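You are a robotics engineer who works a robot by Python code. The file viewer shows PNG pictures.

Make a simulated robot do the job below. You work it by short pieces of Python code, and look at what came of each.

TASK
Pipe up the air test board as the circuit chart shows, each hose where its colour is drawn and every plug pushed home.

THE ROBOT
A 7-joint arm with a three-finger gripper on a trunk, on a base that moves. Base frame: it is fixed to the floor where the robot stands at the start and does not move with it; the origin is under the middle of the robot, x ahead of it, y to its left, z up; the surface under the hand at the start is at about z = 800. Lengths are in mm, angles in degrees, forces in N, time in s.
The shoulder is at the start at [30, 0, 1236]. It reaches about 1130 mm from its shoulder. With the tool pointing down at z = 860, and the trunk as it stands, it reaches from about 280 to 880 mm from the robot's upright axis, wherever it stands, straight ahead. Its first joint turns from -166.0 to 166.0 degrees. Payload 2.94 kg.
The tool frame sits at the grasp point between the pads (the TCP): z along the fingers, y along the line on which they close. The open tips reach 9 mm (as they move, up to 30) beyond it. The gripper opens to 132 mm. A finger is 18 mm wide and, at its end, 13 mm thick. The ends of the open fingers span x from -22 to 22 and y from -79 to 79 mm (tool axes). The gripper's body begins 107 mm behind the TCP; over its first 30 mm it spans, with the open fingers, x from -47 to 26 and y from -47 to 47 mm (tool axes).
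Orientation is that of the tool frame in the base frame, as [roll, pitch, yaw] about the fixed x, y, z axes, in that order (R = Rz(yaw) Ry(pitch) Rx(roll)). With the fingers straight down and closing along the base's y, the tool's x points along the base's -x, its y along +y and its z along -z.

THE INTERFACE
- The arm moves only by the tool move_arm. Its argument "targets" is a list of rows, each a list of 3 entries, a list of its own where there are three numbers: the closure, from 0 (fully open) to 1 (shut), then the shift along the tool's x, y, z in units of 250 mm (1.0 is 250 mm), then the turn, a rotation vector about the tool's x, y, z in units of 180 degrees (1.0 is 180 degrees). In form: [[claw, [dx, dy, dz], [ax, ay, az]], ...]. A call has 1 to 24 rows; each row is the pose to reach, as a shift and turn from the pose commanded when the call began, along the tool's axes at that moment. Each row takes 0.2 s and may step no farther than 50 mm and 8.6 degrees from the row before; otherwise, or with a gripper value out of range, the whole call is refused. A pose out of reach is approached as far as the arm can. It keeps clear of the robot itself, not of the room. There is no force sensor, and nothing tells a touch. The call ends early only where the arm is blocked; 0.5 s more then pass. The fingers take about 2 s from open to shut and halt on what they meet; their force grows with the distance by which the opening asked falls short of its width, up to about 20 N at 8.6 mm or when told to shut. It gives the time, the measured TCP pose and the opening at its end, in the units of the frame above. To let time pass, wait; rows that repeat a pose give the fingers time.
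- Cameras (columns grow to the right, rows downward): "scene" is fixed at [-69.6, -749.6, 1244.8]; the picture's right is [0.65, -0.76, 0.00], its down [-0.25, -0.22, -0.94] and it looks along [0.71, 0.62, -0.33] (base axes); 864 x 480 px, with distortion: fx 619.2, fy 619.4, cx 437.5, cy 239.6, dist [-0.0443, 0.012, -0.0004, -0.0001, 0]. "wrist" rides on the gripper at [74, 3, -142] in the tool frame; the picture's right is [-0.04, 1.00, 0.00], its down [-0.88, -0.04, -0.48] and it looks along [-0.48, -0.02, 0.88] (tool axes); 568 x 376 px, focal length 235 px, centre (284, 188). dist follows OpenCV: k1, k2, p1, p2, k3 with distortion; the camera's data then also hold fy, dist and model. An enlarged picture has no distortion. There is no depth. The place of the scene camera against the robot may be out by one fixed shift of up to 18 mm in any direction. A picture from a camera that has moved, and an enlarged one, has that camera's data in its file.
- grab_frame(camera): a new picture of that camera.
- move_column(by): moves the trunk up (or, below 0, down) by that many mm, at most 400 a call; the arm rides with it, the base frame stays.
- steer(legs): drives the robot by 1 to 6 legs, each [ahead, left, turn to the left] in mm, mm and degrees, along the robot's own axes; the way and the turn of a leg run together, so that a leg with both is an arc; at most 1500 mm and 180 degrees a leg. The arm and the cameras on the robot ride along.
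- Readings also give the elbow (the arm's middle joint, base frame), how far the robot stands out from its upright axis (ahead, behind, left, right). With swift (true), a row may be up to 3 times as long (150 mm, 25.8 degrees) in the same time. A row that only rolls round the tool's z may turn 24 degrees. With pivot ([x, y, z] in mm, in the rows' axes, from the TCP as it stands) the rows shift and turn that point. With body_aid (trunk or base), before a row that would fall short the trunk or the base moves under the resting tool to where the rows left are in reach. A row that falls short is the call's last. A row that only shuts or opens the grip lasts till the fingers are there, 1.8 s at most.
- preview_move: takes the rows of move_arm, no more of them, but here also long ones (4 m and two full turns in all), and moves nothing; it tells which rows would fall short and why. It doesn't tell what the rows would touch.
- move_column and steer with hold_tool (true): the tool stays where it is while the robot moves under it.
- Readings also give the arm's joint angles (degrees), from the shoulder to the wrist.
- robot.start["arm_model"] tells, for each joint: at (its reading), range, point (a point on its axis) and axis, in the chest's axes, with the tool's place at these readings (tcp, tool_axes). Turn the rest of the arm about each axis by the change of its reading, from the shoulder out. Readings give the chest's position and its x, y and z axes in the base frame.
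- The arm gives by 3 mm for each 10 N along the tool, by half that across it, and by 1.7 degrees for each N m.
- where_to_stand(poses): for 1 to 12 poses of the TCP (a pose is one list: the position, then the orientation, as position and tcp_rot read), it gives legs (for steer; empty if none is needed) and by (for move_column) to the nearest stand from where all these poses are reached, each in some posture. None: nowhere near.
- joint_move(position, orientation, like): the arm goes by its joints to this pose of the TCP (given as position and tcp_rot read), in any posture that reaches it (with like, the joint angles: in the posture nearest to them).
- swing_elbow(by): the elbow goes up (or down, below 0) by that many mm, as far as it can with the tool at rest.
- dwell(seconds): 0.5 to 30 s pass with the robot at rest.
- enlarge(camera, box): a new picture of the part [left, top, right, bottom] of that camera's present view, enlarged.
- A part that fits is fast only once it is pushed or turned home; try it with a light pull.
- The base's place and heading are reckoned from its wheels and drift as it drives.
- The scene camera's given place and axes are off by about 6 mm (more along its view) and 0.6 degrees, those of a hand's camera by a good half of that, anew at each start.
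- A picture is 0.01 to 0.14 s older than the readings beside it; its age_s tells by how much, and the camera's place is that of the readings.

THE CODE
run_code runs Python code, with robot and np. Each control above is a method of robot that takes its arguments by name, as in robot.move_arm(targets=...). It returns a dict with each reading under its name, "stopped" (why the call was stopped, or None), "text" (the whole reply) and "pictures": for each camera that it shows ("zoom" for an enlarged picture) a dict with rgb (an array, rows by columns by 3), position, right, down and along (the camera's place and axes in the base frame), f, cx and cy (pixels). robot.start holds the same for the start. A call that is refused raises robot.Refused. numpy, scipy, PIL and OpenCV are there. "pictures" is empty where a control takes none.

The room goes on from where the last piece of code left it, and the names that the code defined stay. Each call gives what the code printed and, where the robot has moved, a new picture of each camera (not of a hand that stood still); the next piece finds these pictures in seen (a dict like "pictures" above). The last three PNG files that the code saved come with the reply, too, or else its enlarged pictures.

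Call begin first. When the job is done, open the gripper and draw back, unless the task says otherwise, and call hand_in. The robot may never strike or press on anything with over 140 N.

Request:
begin()

```text
The code runs in /workdir/runs/start0.
clock: 0.0
position: [413.6, -277.3, 1068.9]
tcp_rot: [179.9, 0.0, 179.9]
finger_gap: 132.0
joint angles: [36.0, 5.4, 25.8, 108.7, 0.1, 39.9, -36.1]
elbow: [170.9, -103.0, 1626.8]
trunk travel left (down, up): [-300.0, 240.0]
robot x, y, heading: [-3.3, 0.5, -0.0]
stands out: [481.0, 270.0, 272.0, 366.0]
chest position: [3.9, -0.8, 1234.2]
chest axes: [[1.0, 0.0, -0.0032], [0.0, 1.0, 0.001], [0.0032, -0.001, 1.0]]
at 0 s; pictures: scene, wrist
```

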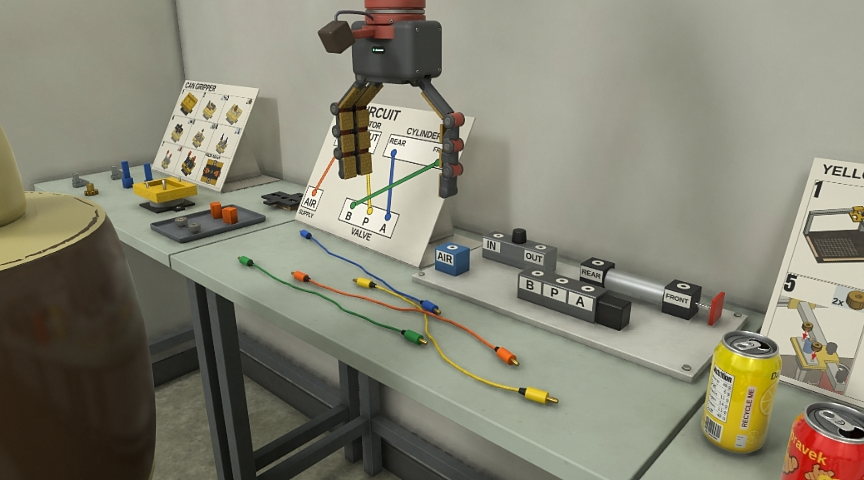

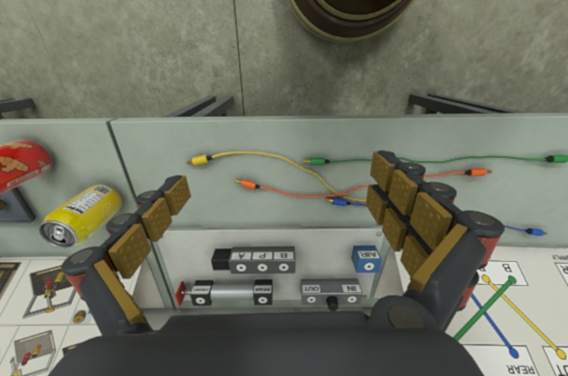

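```python
print(robot.start.keys())
print(robot.start['arm_model'])
for k,v in robot.start['pictures'].items():
    print(k,{a:b for a,b in v.items() if a!='rgb'})
from PIL import Image
r=robot.enlarge(camera='scene',box=[280,90,480,270]); Image.fromarray(r['pictures']['zoom']['rgb']).save('a.png')
print({a:b for a,b in r['pictures']['zoom'].items() if a!='rgb'}, r['pictures']['zoom']['rgb'].shape)
r=robot.enlarge(camera='scene',box=[410,200,750,390]); Image.fromarray(r['pictures']['zoom']['rgb']).save('b.png')
r=robot.enlarge(camera='scene',box=[225,215,585,415]); Image.fromarray(r['pictures']['zoom']['rgb']).save('c.png')
print(r['text'])
```

```text
dict_keys(['stopped', 'text', 'clock', 'position', 'tcp_rot', 'finger_gap', 'joint angles', 'elbow', 'trunk travel left (down, up)', 'robot x, y, heading', 'stands out', 'chest position', 'chest axes', 'pictures', 'arm_model'])
{'at': [36.0, 5.45, 25.82, 108.71, 0.11, 39.92, -36.08], 'range': [[-164.0, 164.0], [-84.0, 118.0], [-26.0, 95.0], [2.0, 147.0], [-164.0, 164.0], [-115.0, 115.0], [-172.0, 172.0]], 'point': [[26.6, 1.1, -176.8], [26.0, 1.3, 1.2], [42.5, -11.0, 223.8], [164.6, -99.9, 393.8], [259.3, -168.6, 319.8], [406.0, -275.0, 105.4], [406.4, -275.0, 35.4]], 'axis': [[0.0032, -0.001, -1.0], [0.5878, 0.809, 0.0011], [0.5878, 0.809, 0.0011], [0.5878, 0.809, 0.0011], [0.5227, -0.3788, -0.7637], [0.589, 0.8082, 0.0023], [0.0054, -0.0011, -1.0]], 'slides': [False, False, False, False, False, False, False], 'tcp': [407.5, -275.2, -162.6], 'tool_axes': [[-1.0, 0.0, -0.0054], [0.0, 1.0, -0.0011], [0.0054, -0.0011, -1.0]]}
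scene {'position': array([ -69.6, -749.6, 1244.8]), 'right': array([ 0.6541, -0.7564,  0.    ]), 'down': array([-0.2513, -0.2173, -0.9432]), 'along': array([ 0.7134,  0.617 , -0.3322]), 'f': 619.2, 'cx': 437.5, 'cy': 239.6, 'fy': 619.4, 'dist': array([-0.0443,  0.012 , -0.0004, -0.0001,  0.    ]), 'model': 'radial', 'age_s': 0.091}
wrist {'position': array([ 339.9, -273.9, 1210.3]), 'right': array([0.0428, 0.9991, 0.0011]), 'down': array([ 0.8796, -0.0382,  0.4742]), 'along': array([ 0.4738, -0.0193, -0.8804]), 'f': 235.4, 'cx': 284.0, 'cy': 188.0, 'age_s': 0.045}
{'position': array([ -69.6, -749.6, 1244.8]), 'right': array([ 0.6541, -0.7564,  0.    ]), 'down': array([-0.2513, -0.2173, -0.9432]), 'along': array([ 0.7134,  0.617 , -0.3322]), 'f': 1644.1, 'cx': 585.4, 'cy': 398.9, 'age_s': 0.091} (480, 864, 3)
2.38 times; it has an f, cx and cy of its own
at 0 s; pictures: a.png, b.png, c.png
```

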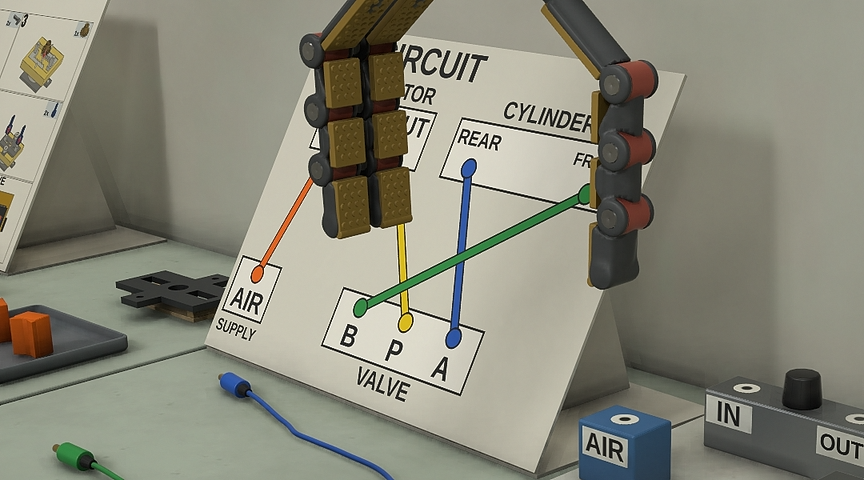

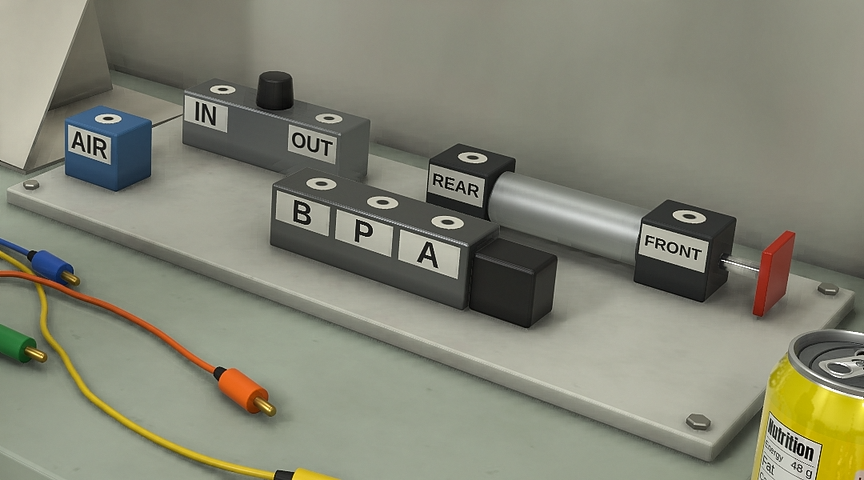

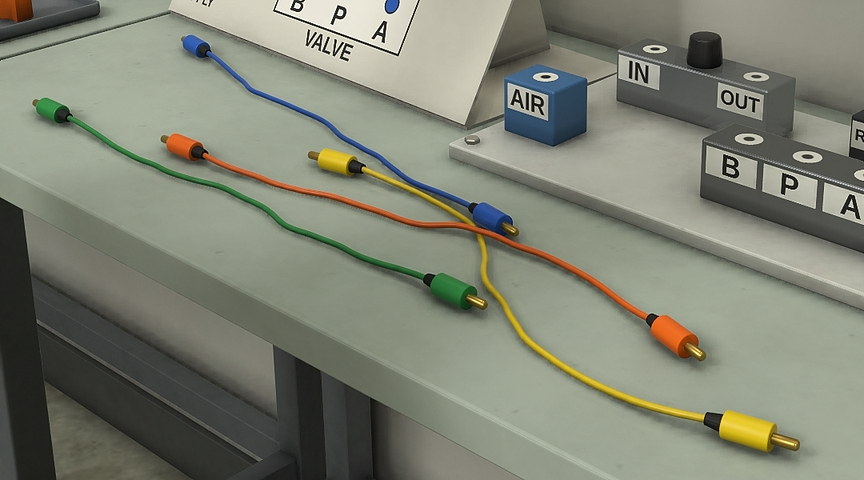

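```python
import cv2, json
from scipy.spatial.transform import Rotation as Rot, Slerp
np.set_printoptions(precision=2,suppress=True)
def ray(c,u,v):
    fx=c['f'];fy=c.get('fy',fx)
    if 'dist' in c and c['dist'] is not None:
        K=np.array([[fx,0,c['cx']],[0,fy,c['cy']],[0,0,1.]])
        x,y=cv2.undistortPoints(np.array([[[u,v]]],float),K,np.array(c['dist'],float))[0,0]
    else: x,y=(u-c['cx'])/fx,(v-c['cy'])/fy
    d=x*np.array(c['right'])+y*np.array(c['down'])+np.array(c['along'])
    return np.array(c['position'],float),d/np.linalg.norm(d)
def onz(c,u,v,z):
    o,d=ray(c,u,v); return o+d*(z-o[2])/d[2]
def proj(c,p):
    q=np.array(p,float)-c['position']; x=q@c['right'];y=q@c['down'];z=q@c['along']; x/=z;y/=z
    if 'dist' in c and c['dist'] is not None:
        k1,k2,p1,p2,k3=c['dist']; r2=x*x+y*y; s=1+k1*r2+k2*r2*r2+k3*r2**3
        x,y=x*s+2*p1*x*y+p2*(r2+2*x*x),y*s+p1*(r2+2*y*y)+2*p2*x*y
    return np.array([c['cx']+c['f']*x,c['cy']+c.get('fy',c['f'])*y])
def tri(obs):
    A=np.zeros((3,3));b=np.zeros(3)
    for c,u,v in obs:
        o,d=ray(c,u,v);M=np.eye(3)-np.outer(d,d);A+=M;b+=M@o
    p=np.linalg.solve(A,b)
    return p,[proj(c,p)-[u,v] for c,u,v in obs]
S0=robot.start['pictures']['scene'];W0=robot.start['pictures']['wrist']
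for n,s,w in [('AIR',(452,246),(367,266)),('IN',(497,235),(353,299)),('OUT',(539,247),(311,299)),('B',(536,272),(284,267)),('P',(560,280),(262,267)),('A',(586,288),(241,267)),('REAR',(596,262),(263,300)),('FRONT',(681,285),(201,300)),
  ('y1',(536,395),(199,160)),('o1',(506,355),(248,184)),('g1',(413,337),(317,161)),('b1',(430,307),(341,202)),('o2',(301,276),(478,172)),('g2',(245,261),(558,158)),('b2',(305,234),(537,232))]:
    print(n,tri([(S0,*s),(W0,*w)]))
print(onz(S0,364,283,808))
r=robot.enlarge(camera='wrist',box=[150,120,420,320]); Image.fromarray(r['pictures']['zoom']['rgb']).save('a.png')
```

```text
AIR (array([ 682.76, -132.23,  891.41]), [array([ 0.54, -0.36]), array([ 0.3 , -0.53])])
IN (array([ 786.7 , -147.9 ,  885.97]), [array([-0.5 ,  0.39]), array([-0.18,  0.51])])
OUT (array([ 785.34, -236.02,  884.42]), [array([-0.6 ,  0.55]), array([-0.23,  0.65])])
B (array([ 691.61, -289.27,  882.26]), [array([-0.79,  0.64]), array([-0.34,  0.75])])
P (array([ 690.79, -331.96,  881.15]), [array([-0.73,  0.64]), array([-0.32,  0.7 ])])
A (array([ 692.21, -373.85,  879.09]), [array([-1.12,  1.06]), array([-0.53,  1.09])])
REAR (array([ 790.47, -338.9 ,  881.03]), [array([-1.06,  1.17]), array([-0.47,  1.2 ])])
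FRONT (array([ 791.88, -475.34,  877.6 ]), [array([-1.81,  2.27]), array([-0.98,  2.02])])
y1 (array([ 483.66, -426.64,  827.72]), [array([ 0.5 , -0.32]), array([ 0.23, -0.36])])
o1 (array([ 533.71, -347.39,  829.71]), [array([-0.1 ,  0.02]), array([-0.02,  0.05])])
g1 (array([ 492.11, -221.56,  829.9 ]), [array([ 1.61, -0.48]), array([ 0.86, -1.12])])
b1 (array([ 578.52, -174.99,  829.9 ]), [array([ 0.56, -0.23]), array([ 0.32, -0.42])])
o2 (array([522.46,  65.1 , 832.32]), [array([3.3 , 0.39]), array([ 3.39, -2.03])])
g2 (array([503.02, 202.87, 827.96]), [array([4.49, 1.57]), array([ 6.89, -2.6 ])])
b2 (array([658.85, 227.28, 836.79]), [array([3.56, 0.43]), array([ 4.26, -1.81])])
[608.12   8.77 808.  ]
at 0 s; pictures: a.png
```

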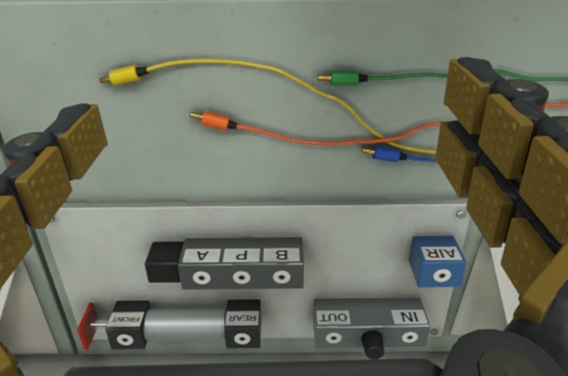

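```python
import pickle,os
ST={'r':robot.start,'claw':0.0}
def RM(e): return Rot.from_euler('xyz',e,degrees=True).as_matrix()
def EU(R): return Rot.from_matrix(R).as_euler('xyz',degrees=True)
def upd(r):
    if 'position' in r and r['position'] is not None: ST['r']=r
    return r
def pose(): return np.array(ST['r']['position'],float),RM(ST['r']['tcp_rot'])
CMD={'p':pose()[0],'R':pose()[1]}
def sync(): CMD['p'],CMD['R']=pose()
def rows_to(p,R,claw,step=40,astep=7.5,p0=None,R0=None,pivot=None):
    p0=CMD['p'] if p0 is None else p0; R0=CMD['R'] if R0 is None else R0
    d=R0.T@(np.array(p,float)-p0); rv=Rot.from_matrix(R0.T@R).as_rotvec()
    n=int(max(1,np.ceil(np.linalg.norm(d)/step),np.ceil(np.degrees(np.linalg.norm(rv))/astep)))
    return d,rv,n
def status():
    r=ST['r']; print('t',r['clock'],'pos',np.array(r['position']),'rot',np.array(r['tcp_rot']),'gap',r['finger_gap'],'J',r['joint angles'],'stopped',r['stopped'])
def go(p=None,R=None,claw=None,step=40,astep=7.5,hold=0,quiet=False):
    p=CMD['p'] if p is None else np.array(p,float); R=CMD['R'] if R is None else R
    if claw is not None: ST['claw']=claw
    c=float(ST['claw'])
    while True:
        d,rv,n=rows_to(p,R,c,step,astep)
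        m=min(n,24-hold)
        rows=[[c,(d*(i+1)/n/250).tolist(),(rv*(i+1)/n/np.pi).tolist()] for i in range(m)]
        if m==n: rows+= [rows[-1]]*hold
        r=upd(robot.move_arm(targets=rows))
        CMD['p']=CMD['p']+CMD['R']@d*m/n; CMD['R']=CMD['R']@Rot.from_rotvec(rv*m/n).as_matrix()
        if r['stopped']:
            print('STOPPED',r['text']); sync(); return r
        if m==n: break
    pm,Rm=pose()
    e=pm-CMD['p']; ea=np.degrees(Rot.from_matrix(Rm@CMD['R'].T).as_rotvec())
    if not quiet: status(); print('   err',e,ea)
    if np.linalg.norm(e)>8: print('LARGE ERR',r['text'])
    return r
def pv(p,R,p0=None,R0=None):
    d,rv,n=rows_to(p,R,0,60,12); n=min(n,24)
    rows=[[float(ST['claw']),(d*(i+1)/n/250).tolist(),(rv*(i+1)/n/np.pi).tolist()] for i in range(n)]
    return robot.preview_move(targets=rows)['text']
def zoom(cam,box,name=None):
    r=robot.enlarge(camera=cam,box=[int(round(b)) for b in box]); z=r['pictures']['zoom']
    if name: Image.fromarray(z['rgb']).save(name)
    return z
def grab(cam): return robot.grab_frame(camera=cam)['pictures'][cam]
def zat(cam,p,k=6,name=None,c=None):
    c=c or (S0 if cam=='scene' else grab('wrist'))
    W,H=(864,480) if cam=='scene' else (568,376)
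    u,v=proj(c,p); w=W/k/2;h=H/k/2
    u=min(max(u,w),W-w);v=min(max(v,h),H-h)
    return zoom(cam,[u-w,v-h,u+w,v+h],name)
r=go(claw=0.85,hold=2)
print(r['text'])
zat('scene',pose()[0]+[0,0,20],3,'a.png')
zoom('wrist',[184,100,384,300],'b.png')
```

```text
t 2.8 pos [ 412.5 -276.1 1069.7] rot [180.    0.  179.9] gap 19.6 J [36.0, 5.1, 25.8, 109.0, 0.0, 40.0, -36.0] stopped None
   err [-1.1  1.2  0.8] [-0.1  0.  -0. ]
clock: 2.8
position: [412.5, -276.1, 1069.7]
tcp_rot: [180.0, 0.0, 179.9]
finger_gap: 19.6
joint angles: [36.0, 5.1, 25.8, 109.0, 0.0, 40.0, -36.0]
elbow: [169.1, -100.2, 1631.6]
joints allow a turn about the tool's z of: [200.0, -130.0]
trunk travel left (down, up): [-300.0, 240.0]
robot x, y, heading: [-3.3, 0.5, -0.0]
stands out: [480.0, 270.0, 272.0, 341.0]
chest position: [3.8, -0.8, 1234.2]
chest axes: [[1.0, 0.0, -0.0032], [0.0, 1.0, 0.001], [0.0032, -0.001, 1.0]]
at 3 s; pictures: scene, wrist, a.png, b.png
```

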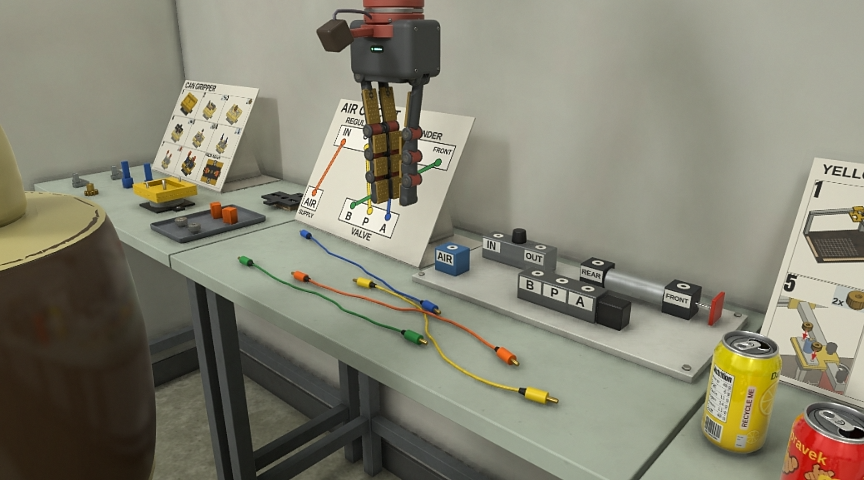

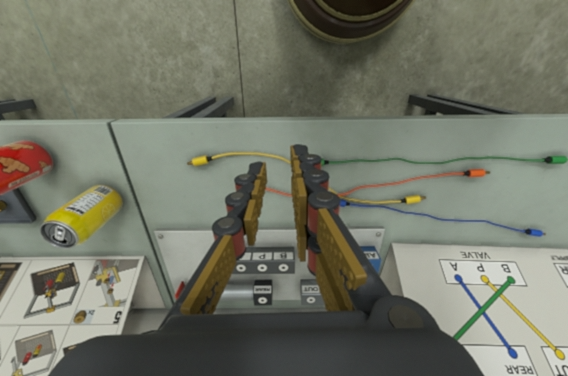

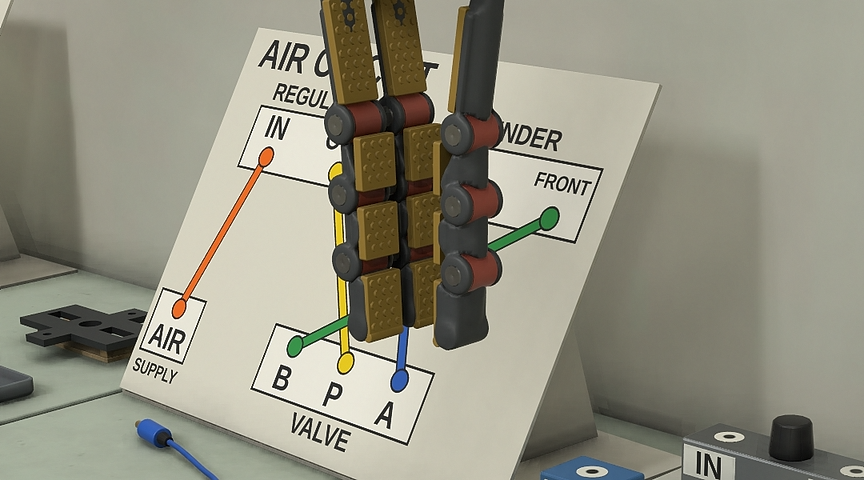

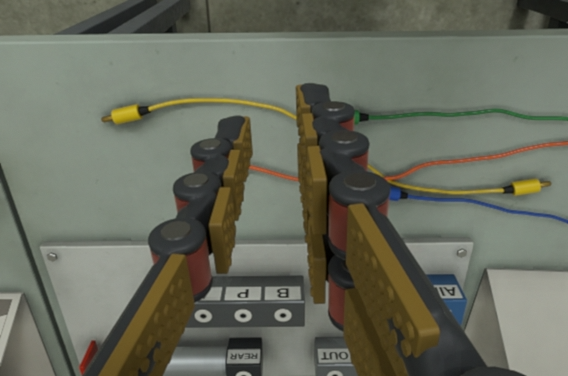

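```python
def Rz(a): return Rot.from_euler('z',a,degrees=True).as_matrix()
def Ry(a): return Rot.from_euler('y',a,degrees=True).as_matrix()
def Rx(a): return Rot.from_euler('x',a,degrees=True).as_matrix()
RD=np.array([[-1,0,0],[0,1,0],[0,0,-1.]])
LOG=[]
go([412,-276,1000],Rz(45)@RD)
P1=pose(); Z1=zat('scene',pose()[0]+[0,0,10],6,'a.png'); w1=grab('wrist')
go([412,-276,1000],Rz(-45)@RD)
P2=pose(); Z2=zat('scene',pose()[0]+[0,0,10],6,'b.png'); w2=grab('wrist')
zoom('scene',[280,90,480,270],'c.png')
print(proj(Z1,P1[0]),proj(Z2,P2[0]),Z1['f'])
```

```text
t 4.7 pos [ 410.4 -275.3 1000.5] rot [ 179.8   -0.4 -134.9] gap 19.6 J [35.9, 9.9, 30.1, 108.3, -0.3, 31.7, -80.7] stopped None
   err [-1.6  0.7  0.5] [-0.14  0.42  0.1 ]
t 7.6 pos [ 410.7 -275.1 1000.8] rot [179.9   0.1 135.1] gap 19.6 J [36.0, 9.4, 30.7, 108.1, 0.1, 31.4, 8.9] stopped None
   err [-1.3  0.9  0.8] [ 0.   -0.14  0.1 ]
[430.94 290.29] [431.25 288.2 ] 3710.6
at 8 s; pictures: scene, wrist, a.png, b.png, c.png
```

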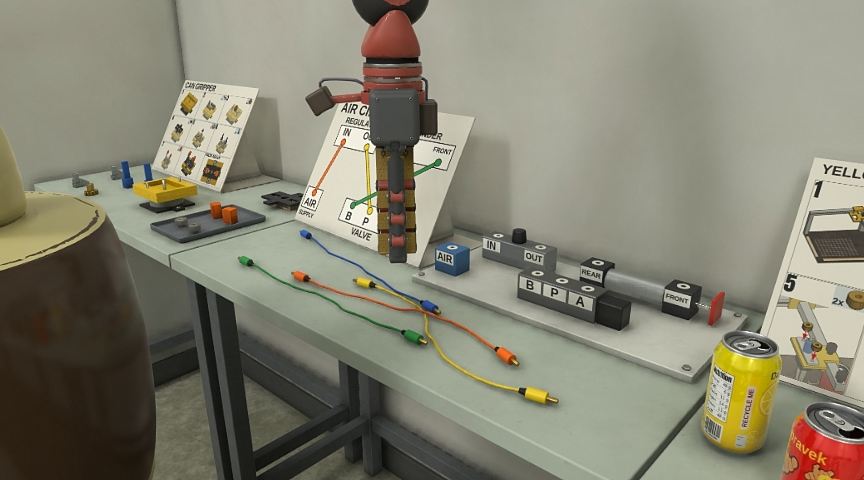

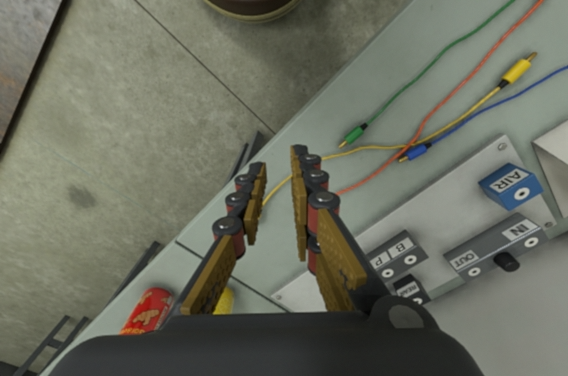

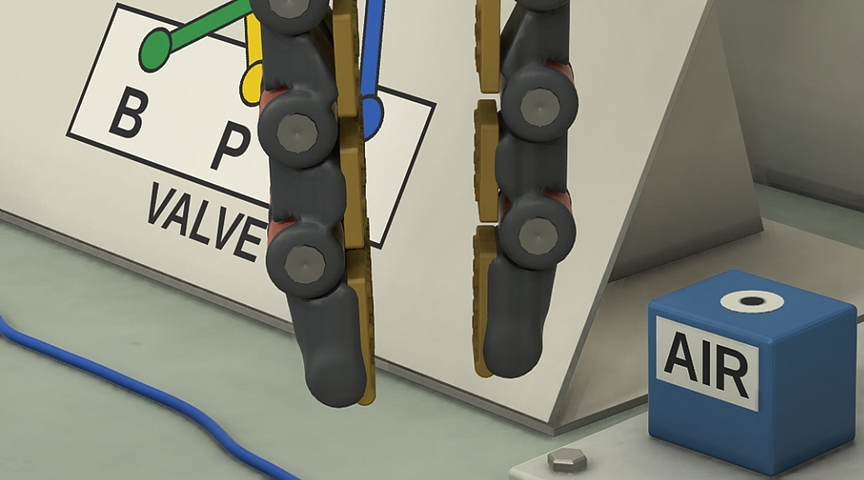

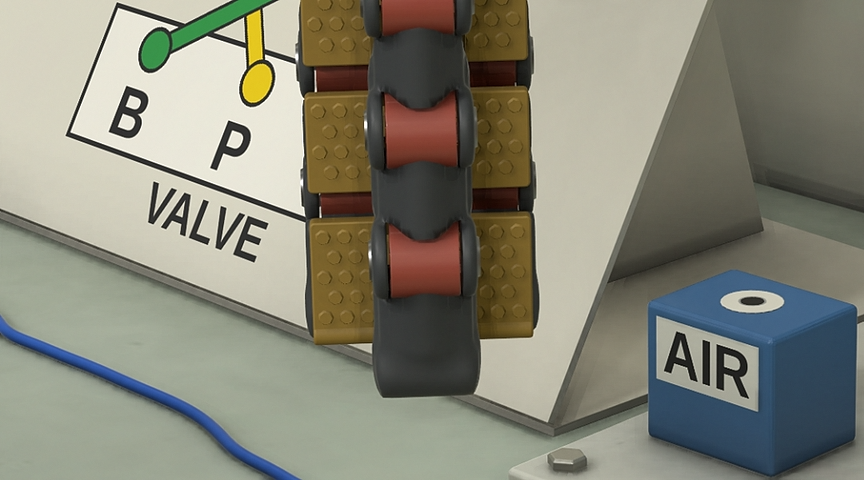

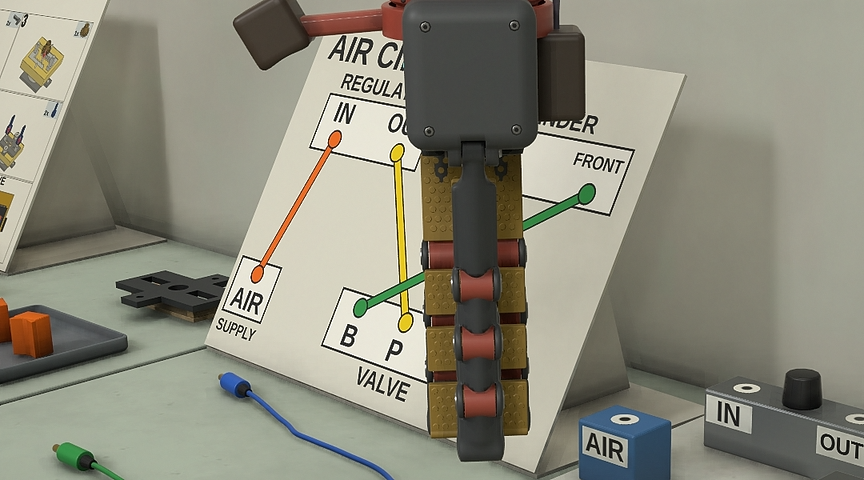

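```python
AM=robot.start['arm_model']
def FK(q,chest=None):
    r=chest or ST['r']
    T=np.eye(4)
    pts=[]
    for i in range(7):
        a=np.array(AM['axis'][i]);a=a/np.linalg.norm(a);p=np.array(AM['point'][i])
        pts.append(T[:3,:3]@p+T[:3,3])
        Ri=Rot.from_rotvec(a*np.radians(q[i]-AM['at'][i])).as_matrix()
        Ti=np.eye(4);Ti[:3,:3]=Ri;Ti[:3,3]=p-Ri@p;T=T@Ti
    C=np.array(r['chest axes']).T;c=np.array(r['chest position'])
    return C@(T[:3,:3]@np.array(AM['tcp'])+T[:3,3])+c, C@T[:3,:3]@np.array(AM['tool_axes']).T,[C@x+c for x in pts]
p,R,_=FK(ST['r']['joint angles']);print(p,EU(R),pose()[0])
PORT={'AIR':[683,-132,885],'IN':[787,-148,883],'OUT':[785,-236,883],'B':[692,-289,882],'P':[691,-332,882],'A':[692,-374,880],'REAR':[790,-339,881],'FRONT':[792,-475,880]}
PORT={k:np.array(v,float) for k,v in PORT.items()}
VIEWS=[]
def survey(tag):
    w=grab('wrist');V={'tag':tag,'pose':pose(),'w':w,'z':{}}
    for k,p in PORT.items():
        u,v=proj(w,p)
        if 20<u<548 and 20<v<320 and (p-w['position'])@w['along']>50:
            V['z'][k]=zat('wrist',p,6,c=w)
    VIEWS.append(V);return V
def sheet(ims,name,cols=4,sc=0.5):
    ims=[cv2.resize(np.ascontiguousarray(i),None,fx=sc,fy=sc,interpolation=cv2.INTER_AREA) for i in ims]
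    h=max(i.shape[0] for i in ims);w=max(i.shape[1] for i in ims);n=(len(ims)+cols-1)//cols
    S=np.zeros((h*n,w*cols,3),np.uint8)
    for j,i in enumerate(ims): S[j//cols*h:j//cols*h+i.shape[0],j%cols*w:j%cols*w+i.shape[1]]=i
    Image.fromarray(S).save(name)
go([600,-300,980],RD,claw=0.0,hold=3)
V=survey('a')
sheet([z['rgb'] for z in V['z'].values()],'a.png')
```

```text
[ 408.14 -273.94 1003.11] [179.89   0.38 135.02] [ 410.7 -275.1 1000.8]
t 9.9 pos [ 600.5 -298.4  981.2] rot [ 179.9   -0.3 -179.9] gap 131.3 J [27.7, 31.1, 23.5, 81.5, -0.1, 43.7, -27.7] stopped None
   err [0.5 1.6 1.2] [0.1 0.3 0.1]
at 10 s; pictures: scene, wrist, a.png
```

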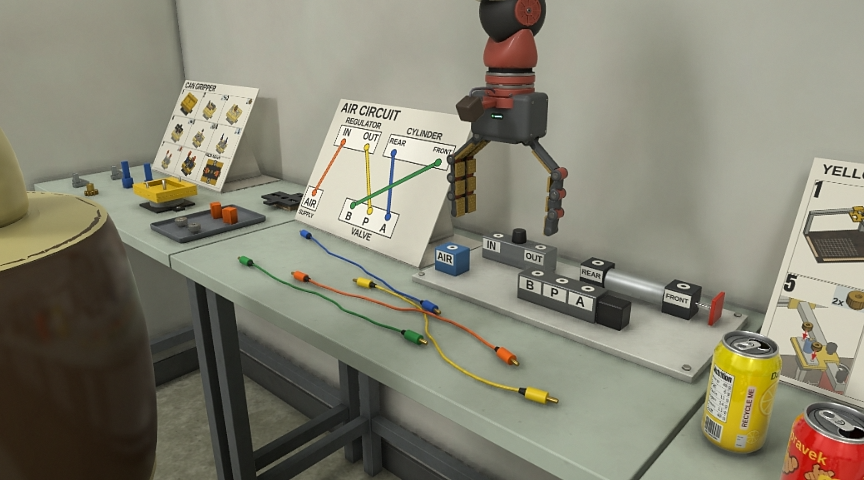

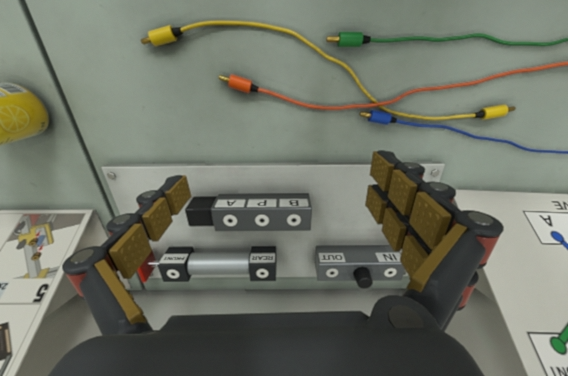

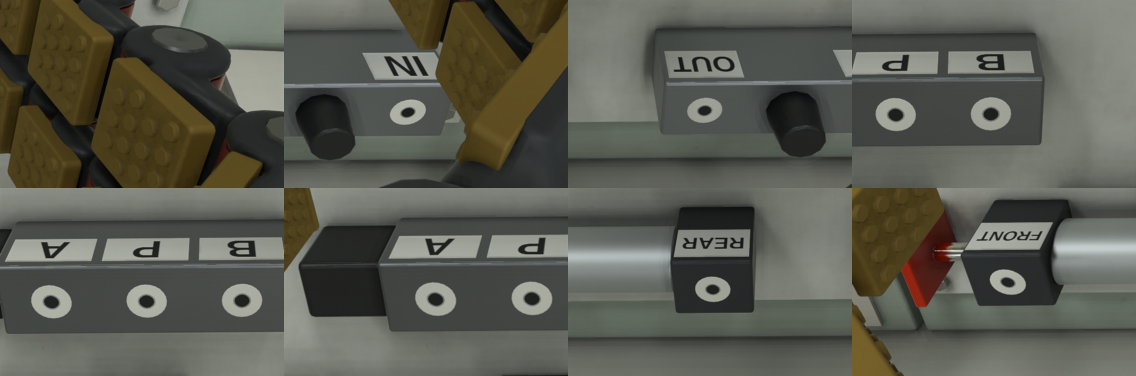

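```python
def ring(z,guess,rad):
    g=cv2.cvtColor(z['rgb'],cv2.COLOR_RGB2LAB).astype(float);L=g[...,0]
    u,v=guess;best=None
    for th in [110,130,150,170]:
        m=(L>th).astype(np.uint8)
        cs,h=cv2.findContours(m,cv2.RETR_CCOMP,cv2.CHAIN_APPROX_NONE)
        for i,c in enumerate(cs):
            if h[0][i][3]!=-1 or h[0][i][2]==-1 or len(c)<30: continue
            e=cv2.fitEllipse(c);a=cv2.contourArea(c);ea=np.pi*e[1][0]*e[1][1]/4
            if abs(a/ea-1)>0.025 or not (0.7*rad<max(e[1])/2<1.4*rad): continue
            d=np.hypot(e[0][0]-u,e[0][1]-v)
            if d>3*rad: continue
            # refine with half-level threshold
            mk=np.zeros(L.shape,np.uint8);cv2.ellipse(mk,(e[0],(e[1][0]*.85,e[1][1]*.85),e[2]),1,-1);cv2.ellipse(mk,(e[0],(e[1][0]*.6,e[1][1]*.6),e[2]),0,-1)
            mo=np.zeros(L.shape,np.uint8);cv2.ellipse(mo,(e[0],(e[1][0]*1.4,e[1][1]*1.4),e[2]),1,-1);cv2.ellipse(mo,(e[0],(e[1][0]*1.15,e[1][1]*1.15),e[2]),0,-1)
            mid=(np.median(L[mk>0])+np.median(L[mo>0]))/2
            sc=abs(th-mid)+d
            if best is None or sc<best[0]: best=(sc,e)
    return None if best is None else best[1]
def detect(V):
    V['uv']={}
    for k,z in V['z'].items():
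        d=(PORT[k]-z['position'])@z['along']
        e=ring(z,proj(z,PORT[k]),9.5*z['f']/d)
        if e: V['uv'][k]=(e[0][0]+.5,e[0][1]+.5,e[1])
    print(V['tag'],list(V['uv']))
detect(VIEWS[0])
for tag,p,R in [('b',[680,-230,960],RD),('c',[690,-380,960],Rz(-40)@RD),('d',[660,-330,960],Rz(-90)@RD),('e',[660,-330,990],Rz(-150)@RD)]:
    go(p,R,hold=2); detect(survey(tag))
```

```text
a ['IN', 'OUT', 'B', 'P', 'A', 'REAR', 'FRONT']
t 11.3 pos [ 680.3 -227.8  961.5] rot [-180.    -0.3 -179.9] gap 131.3 J [19.4, 38.6, 21.3, 73.3, -0.1, 46.7, -19.4] stopped None
   err [0.3 2.2 1.5] [-0.   0.3  0.1]
b ['IN', 'OUT', 'B', 'P', 'A', 'REAR']
t 13.1 pos [ 689.2 -378.6  961.6] rot [-180.     0.2  140.1] gap 131.3 J [30.0, 49.5, 15.8, 59.7, 0.0, 54.5, 9.9] stopped None
   err [-0.8  1.4  1.6] [-0.13 -0.15  0.1 ]
c ['OUT', 'B', 'P', 'A', 'FRONT']
t 14.9 pos [ 660.2 -328.3  960.2] rot [-179.8    0.2   90. ] gap 131.3 J [27.6, 41.4, 20.4, 69.2, -0.2, 48.7, 62.5] stopped None
   err [0.2 1.7 0.2] [-0.2  0.2 -0. ]
d ['OUT', 'B', 'P', 'A', 'REAR']
t 17.4 pos [ 660.  -330.2  990.4] rot [-179.8    0.2   30.1] gap 131.3 J [27.6, 39.5, 19.7, 69.3, -0.1, 51.4, 122.4] stopped None
   err [ 0.  -0.2  0.4] [0.07 0.27 0.1 ]
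e ['B', 'P', 'A', 'FRONT']
at 17 s; pictures: scene, wrist, 058_zoom.png, 059_zoom.png, 060_zoom.png
```

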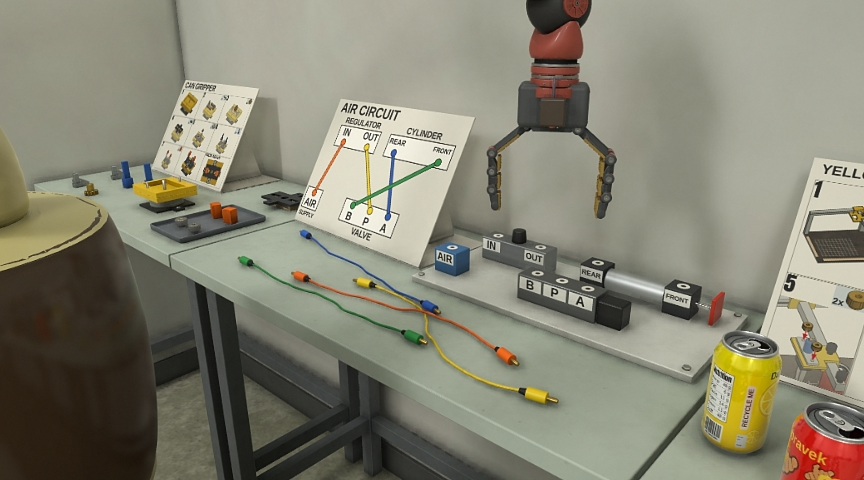

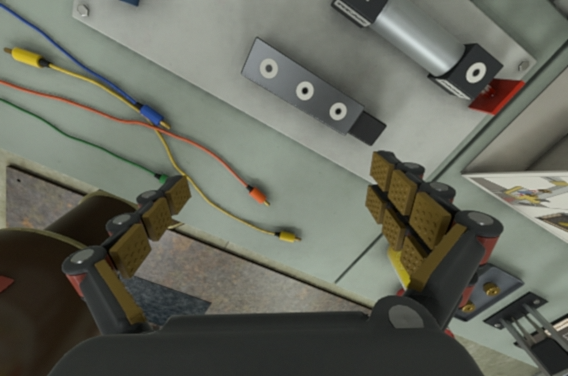

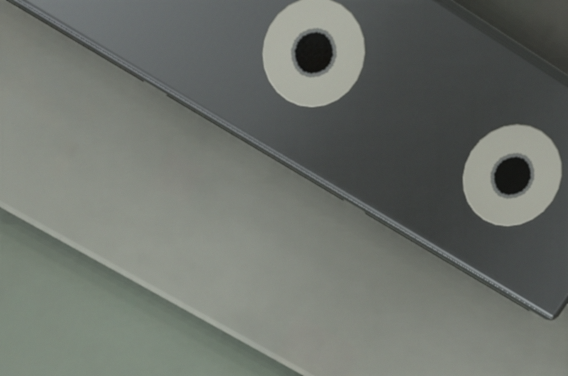

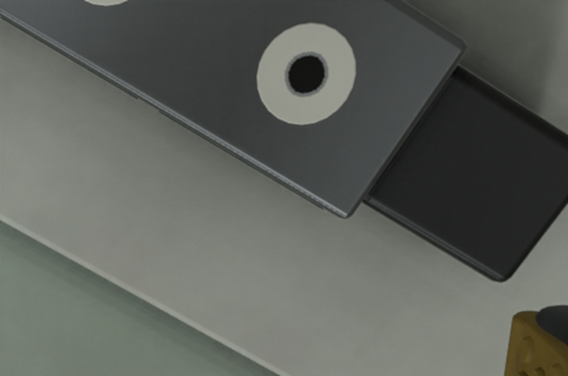

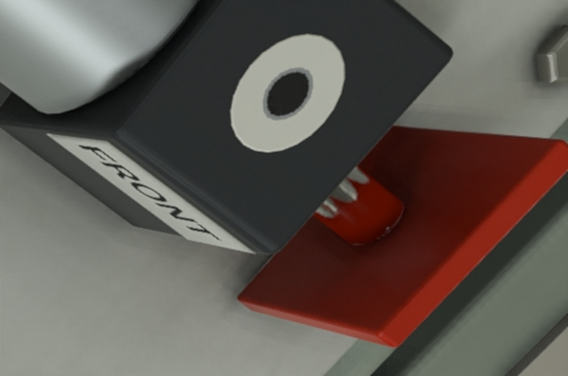

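```python
from scipy.optimize import least_squares
def camtool(V):
    p,R=V['pose'];w=V['w']
    return R.T@(w['position']-p),R.T@np.array([w['right'],w['down'],w['along']]).T
for V in VIEWS: print(camtool(V)[0],camtool(V)[1].ravel())
CAL={'x':np.zeros(7)}
def fixw(c,x=None):
    x=CAL['x'] if x is None else x
    M=np.array([c['right'],c['down'],c['along']]).T
    d=dict(c);d['position']=c['position']+M@x[:3];M2=M@Rot.from_rotvec(np.radians(x[3:6])).as_matrix()
    d['right'],d['down'],d['along']=M2.T;d['f']=c['f']*(1+x[6]/100);return d
names=list(PORT)
def bundle(fitf=False):
    def res(x):
        o=[]
        for V in VIEWS:
            for k,(u,v,_) in V['uv'].items():
                c=fixw(V['z'][k],x[:7]);P=x[7+3*names.index(k):10+3*names.index(k)]
                o+=list((proj(c,P)-[u,v])*((P-c['position'])@c['along'])/c['f'])
        o+=list(x[:3]*0.05)+list(x[3:6]*0.3)+[x[6]*(0.1 if fitf else 100)]+list((x[7:]-np.concatenate([PORT[k] for k in names]))*0.002)
        return np.array(o)
    s=least_squares(res,np.concatenate([CAL['x']]+[PORT[k] for k in names]))
    print('cam',s.x[:7]);i=0
    for V in VIEWS:
        n=2*len(V['uv']);print(V['tag'],s.fun[i:i+n]);i+=n
    for j,k in enumerate(names): print(k,s.x[7+3*j:10+3*j])
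    return s.x
x=bundle(True);x=bundle()
def RI(az,el=15): return Rz(az)@Ry(-(90-el))@Rz(180)@RD
print(RI(0))
for az in [0,20,-20]:
    print(az,pv([620,-300,980],RI(az)))
```

```text
[  74.44    2.78 -141.71] [-0.04 -0.88 -0.48  1.   -0.04 -0.02  0.   -0.48  0.88]
[  73.84    3.03 -142.52] [-0.05 -0.88 -0.48  1.   -0.04 -0.02  0.   -0.48  0.88]
[  74.05    4.81 -141.06] [-0.04 -0.88 -0.48  1.   -0.04 -0.02  0.   -0.48  0.88]
[  73.51    3.21 -141.67] [-0.04 -0.88 -0.48  1.   -0.04 -0.02 -0.   -0.48  0.88]
[  75.12    2.65 -142.27] [-0.04 -0.88 -0.48  1.   -0.04 -0.02 -0.   -0.48  0.88]
cam [ 1.43 -5.81 -0.28 -0.09  0.48 -0.06 -0.24]
a [-0.14  0.18  0.06 -0.01  0.31  0.04  0.38 -0.    0.31 -0.01  0.11 -0.05
 -0.02  0.29]
b [ 0.14 -0.18 -0.2  -0.46 -0.06 -0.29 -0.05 -0.17 -0.12 -0.04 -0.07 -0.07]
c [ 0.25  0.19  0.01  0.17 -0.16  0.21 -0.34  0.18 -0.55  0.09]
d [ 0.14  0.04  0.09  0.17  0.17  0.07  0.21 -0.03  0.09  0.07]
e [-0.02 -0.02 -0.02  0.08 -0.15 -0.02 -0.37 -0.42]
AIR [ 683. -132.  885.]
IN [ 826.57 -132.11  853.26]
OUT [ 822.5  -225.82  853.83]
B [ 717.69 -285.23  851.82]
P [ 716.64 -329.97  851.28]
A [ 715.5  -374.87  850.93]
REAR [ 820.94 -337.99  851.76]
FRONT [ 818.26 -483.09  850.13]
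cam [ 1.53 -6.21 -0.38 -0.11  0.46 -0.06 -0.  ]
a [-0.13  0.17  0.11 -0.01  0.32  0.04  0.38 -0.    0.3  -0.01  0.12 -0.04
 -0.04  0.29]
b [ 0.13 -0.17 -0.17 -0.47 -0.07 -0.29 -0.06 -0.17 -0.13 -0.04 -0.09 -0.09]
c [ 0.25  0.22  0.01  0.18 -0.16  0.21 -0.34  0.16 -0.53  0.06]
d [ 0.12  0.08  0.08  0.18  0.16  0.07  0.2  -0.04  0.11  0.06]
e [-0.03 -0.03 -0.03  0.06 -0.16 -0.03 -0.36 -0.42]
AIR [ 683. -132.  885.]
IN [ 826.92 -132.03  852.29]
OUT [ 822.63 -225.8   853.08]
B [ 717.7  -285.22  851.23]
P [ 716.63 -329.97  850.72]
A [ 715.48 -374.84  850.4 ]
REAR [ 820.92 -337.98  851.17]
FRONT [ 818.17 -483.    849.63]
[[ 0.26 -0.    0.97]
 [-0.   -1.    0.  ]
 [ 0.97 -0.   -0.26]]
0 every row is in reach
20 every row is in reach
-20 every row is in reach
at 17 s; pictures: scene, wrist
```

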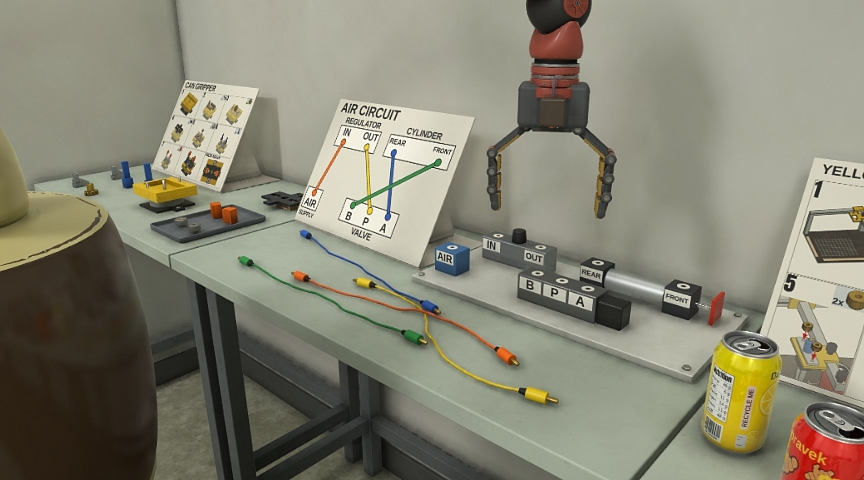

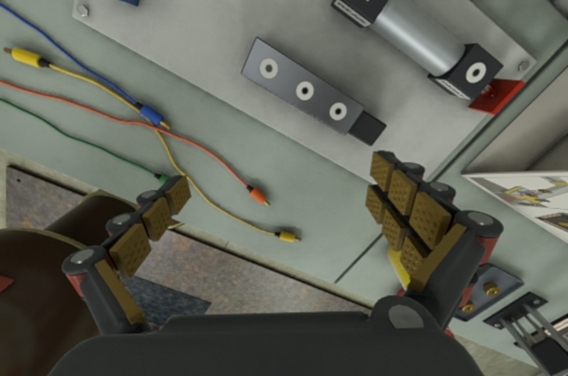

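```python
for j,k in enumerate(names): PORT[k]=x[7+3*j:10+3*j].copy()
PORT['AIR']=np.array([712,-115,852.])
CAL['x']=x[:7].copy()
go([620,-330,1000],RI(25,55))
go([640,-330,960],RI(10,20),hold=2); detect(survey('f'))
print(ST['r']['text'])
```

```text
t 18.8 pos [ 620.5 -328.8  999.6] rot [179.8 -34.8  25.1] gap 131.3 J [41.1, 23.3, 36.0, 82.0, 57.7, 38.1, 67.1] stopped None
   err [ 0.5  1.2 -0.4] [-0.23  0.11 -0.01]
t 20.6 pos [ 640.2 -328.5  961.5] rot [179.4 -69.7  10.7] gap 131.3 J [46.0, 25.0, 58.8, 74.1, 114.8, 59.0, 20.9] stopped None
   err [0.2 1.5 1.5] [-0.26  0.26  0.14]
f ['AIR', 'IN', 'OUT', 'B', 'P', 'A', 'REAR', 'FRONT']
clock: 20.6
position: [640.2, -328.5, 961.5]
tcp_rot: [179.4, -69.7, 10.7]
finger_gap: 131.3
joint angles: [46.0, 25.0, 58.8, 74.1, 114.8, 59.0, 20.9]
elbow: [251.3, -233.3, 1422.0]
joints allow a turn about the tool's z of: [160.0, -210.0]
trunk travel left (down, up): [-300.0, 240.0]
robot x, y, heading: [-3.3, 0.5, -0.0]
stands out: [669.0, 270.0, 270.0, 433.0]
chest position: [5.2, -2.8, 1237.7]
chest axes: [[1.0, 0.0, -0.0039], [0.0, 1.0, 0.0021], [0.0039, -0.0021, 1.0]]
at 21 s; pictures: scene, wrist, 074_zoom.png, 075_zoom.png, 076_zoom.png
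```

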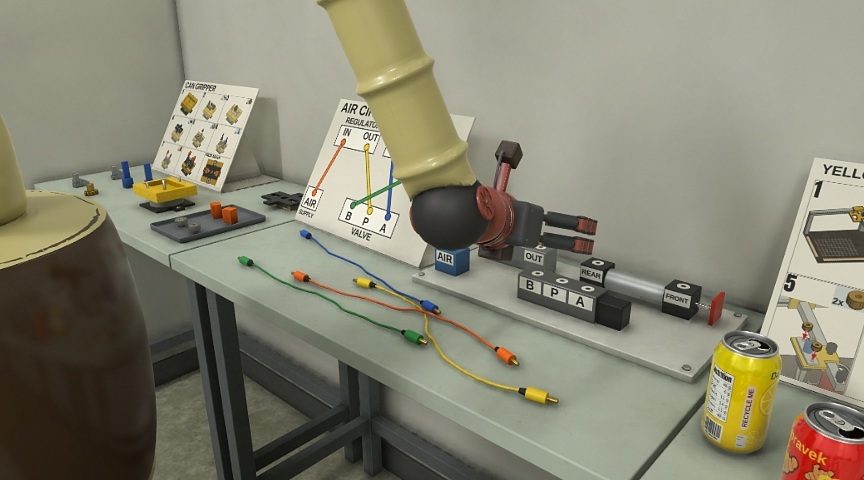

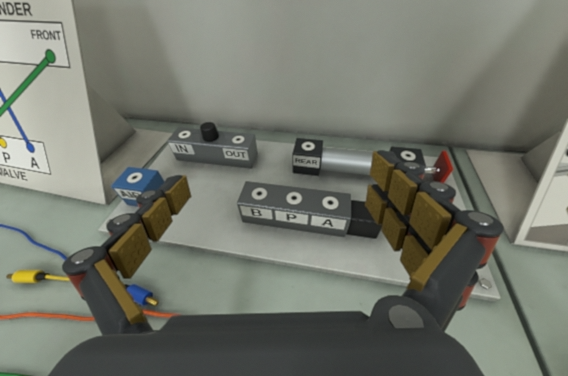

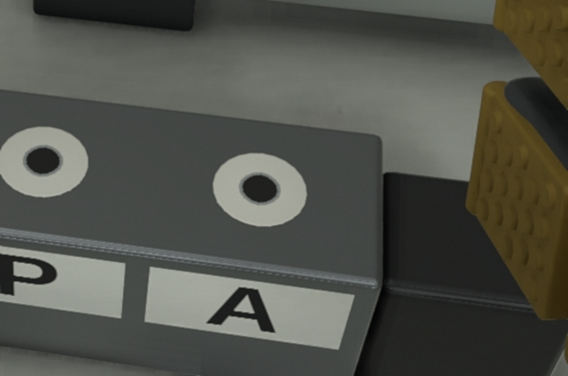

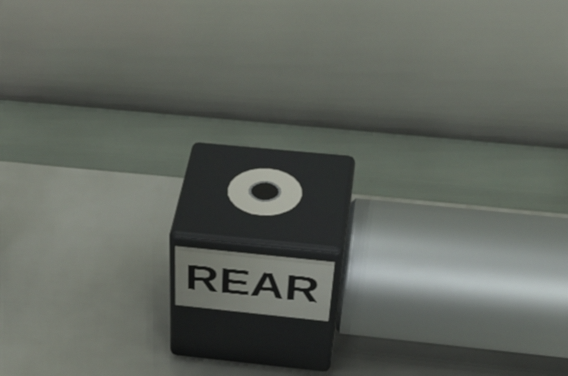

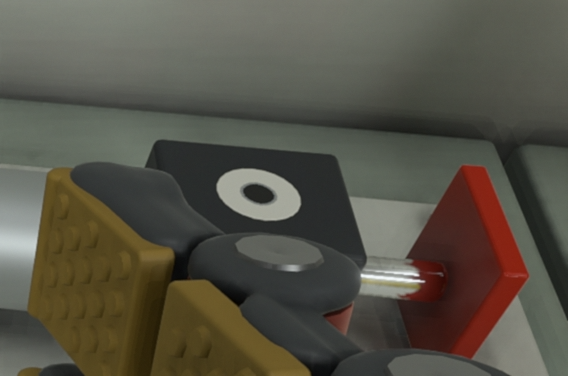

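```python
for tag,p,R in [('g',[740,-400,930],RI(0,15)),('h',[740,-290,925],RI(5,15)),('i',[720,-160,925],RI(20,15)),('j',[660,-140,915],RI(15,15))]:
    go(p,R,hold=2); detect(survey(tag))
x=bundle(True);x=bundle()
sheet([V['w']['rgb'] for V in VIEWS[-4:]],'a.png',2,1)
```

```text
t 22.3 pos [ 740.8 -399.3  931.5] rot [-180.   -74.9    0.1] gap 131.3 J [41.6, 40.6, 53.5, 57.7, 128.7, 55.5, 22.3] stopped None
   err [0.8 0.7 1.5] [-0.   0.1  0.1]
g ['IN', 'OUT', 'B', 'P', 'A', 'REAR', 'FRONT']
t 23.6 pos [ 740.4 -289.   925. ] rot [179.9 -74.7   4.9] gap 131.3 J [34.6, 34.8, 58.8, 63.9, 133.8, 58.3, 16.5] stopped None
   err [0.4 1.  0. ] [-0.05  0.3  -0.2 ]
h ['AIR', 'IN', 'OUT', 'B', 'P', 'A', 'REAR', 'FRONT']
t 25.0 pos [ 719.2 -159.5  926.1] rot [179.2 -74.8  20.7] gap 131.3 J [29.0, 31.0, 61.5, 69.4, 125.8, 63.7, 14.7] stopped None
   err [-0.8  0.5  1.1] [-0.26  0.12 -0.07]
i ['AIR', 'IN', 'P', 'REAR']
t 26.1 pos [ 659.5 -139.9  916.7] rot [179.9 -74.9  15.1] gap 131.3 J [28.7, 24.7, 68.2, 77.1, 134.0, 68.1, 7.2] stopped None
   err [-0.5  0.1  1.7] [-0.05  0.09  0.  ]
j ['AIR', 'IN', 'OUT', 'REAR']
cam [ 4.35 -1.53 -5.04  0.3   0.05 -0.32 -0.48]
a [ 0.31  0.61  0.04  0.39  0.01  0.01  0.08 -0.    0.1  -0.01  0.04  0.36
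  0.47  0.1 ]
b [ 0.47 -0.44  0.25 -0.55  0.41 -0.46  0.55 -0.34  0.72 -0.24  0.46 -0.32]
c [-0.21  0.83 -0.74  0.74 -0.77  0.76 -0.84  0.69 -0.73  0.71]
d [-0.35 -0.52 -0.29 -0.21 -0.15 -0.13 -0.06  0.03  0.08 -0.06]
e [-0.23 -0.52 -0.35 -0.29 -0.48 -0.19 -0.55 -0.37]
f [-0.21  0.2   0.42 -0.72  0.14 -0.76  0.03 -0.85 -0.03 -0.96 -0.03 -0.96
  0.   -0.84 -0.22 -0.82]
g [-0.89  0.26 -0.64  0.44 -0.45  0.81 -0.11  0.82  0.12  0.82 -0.02  0.41
  0.62  0.6 ]
h [-0.89 -3.3   1.43  0.03  0.91  0.13  0.52 -0.31  0.32 -0.31  0.25 -0.31
  0.5   0.04 -0.15  0.16]
i [ 0.51  1.9   0.41  0.62 -0.    0.08  0.24  0.5 ]
j [ 0.06  1.34 -0.57  0.22 -0.27  0.15 -0.22  0.03]
AIR [ 720.58 -106.06  856.56]
IN [ 827.52 -130.25  855.82]
OUT [ 824.7  -224.56  856.07]
B [ 718.64 -284.8   855.02]
P [ 717.5  -329.92  855.07]
A [ 716.28 -375.02  855.25]
REAR [ 822.13 -337.59  855.89]
FRONT [ 818.98 -482.87  855.24]
cam [ 4.34 -1.64 -6.2   0.27  0.04 -0.32 -0.  ]
a [ 0.47  0.67  0.16  0.46  0.05  0.01  0.02  0.02  0.03 -0.01  0.04  0.44
  0.33  0.18]
b [ 0.51 -0.45  0.32 -0.55  0.36 -0.51  0.4  -0.4   0.62 -0.3   0.41 -0.33]
c [-0.18  0.84 -0.71  0.69 -0.78  0.7  -0.82  0.62 -0.65  0.65]
d [-0.39 -0.43 -0.31 -0.2  -0.19 -0.08 -0.05  0.    0.14 -0.14]
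e [-0.25 -0.52 -0.36 -0.22 -0.46 -0.21 -0.62 -0.41]
f [-0.44  0.16  0.27 -0.84  0.09 -0.86 -0.01 -0.86 -0.01 -0.99  0.01 -0.95
  0.05 -0.93 -0.08 -0.88]
g [-0.8   0.33 -0.57  0.49 -0.37  0.77 -0.09  0.78  0.11  0.79 -0.05  0.46
  0.54  0.66]
h [-0.73 -3.31  1.49  0.1   0.94  0.19  0.52 -0.34  0.31 -0.34  0.14 -0.35
  0.51  0.1  -0.2   0.23]
i [ 0.54  1.93  0.5   0.7  -0.2  -0.02  0.15  0.57]
j [ 0.07  1.37 -0.47  0.24 -0.22  0.2  -0.11  0.08]
AIR [ 720.56 -106.07  856.53]
IN [ 827.65 -130.27  855.57]
OUT [ 824.88 -224.52  855.79]
B [ 718.58 -284.8   855.08]
P [ 717.38 -329.92  855.26]
A [ 716.22 -374.99  855.3 ]
REAR [ 822.14 -337.56  855.79]
FRONT [ 818.88 -482.7   855.24]
at 26 s; pictures: scene, wrist, a.png
```

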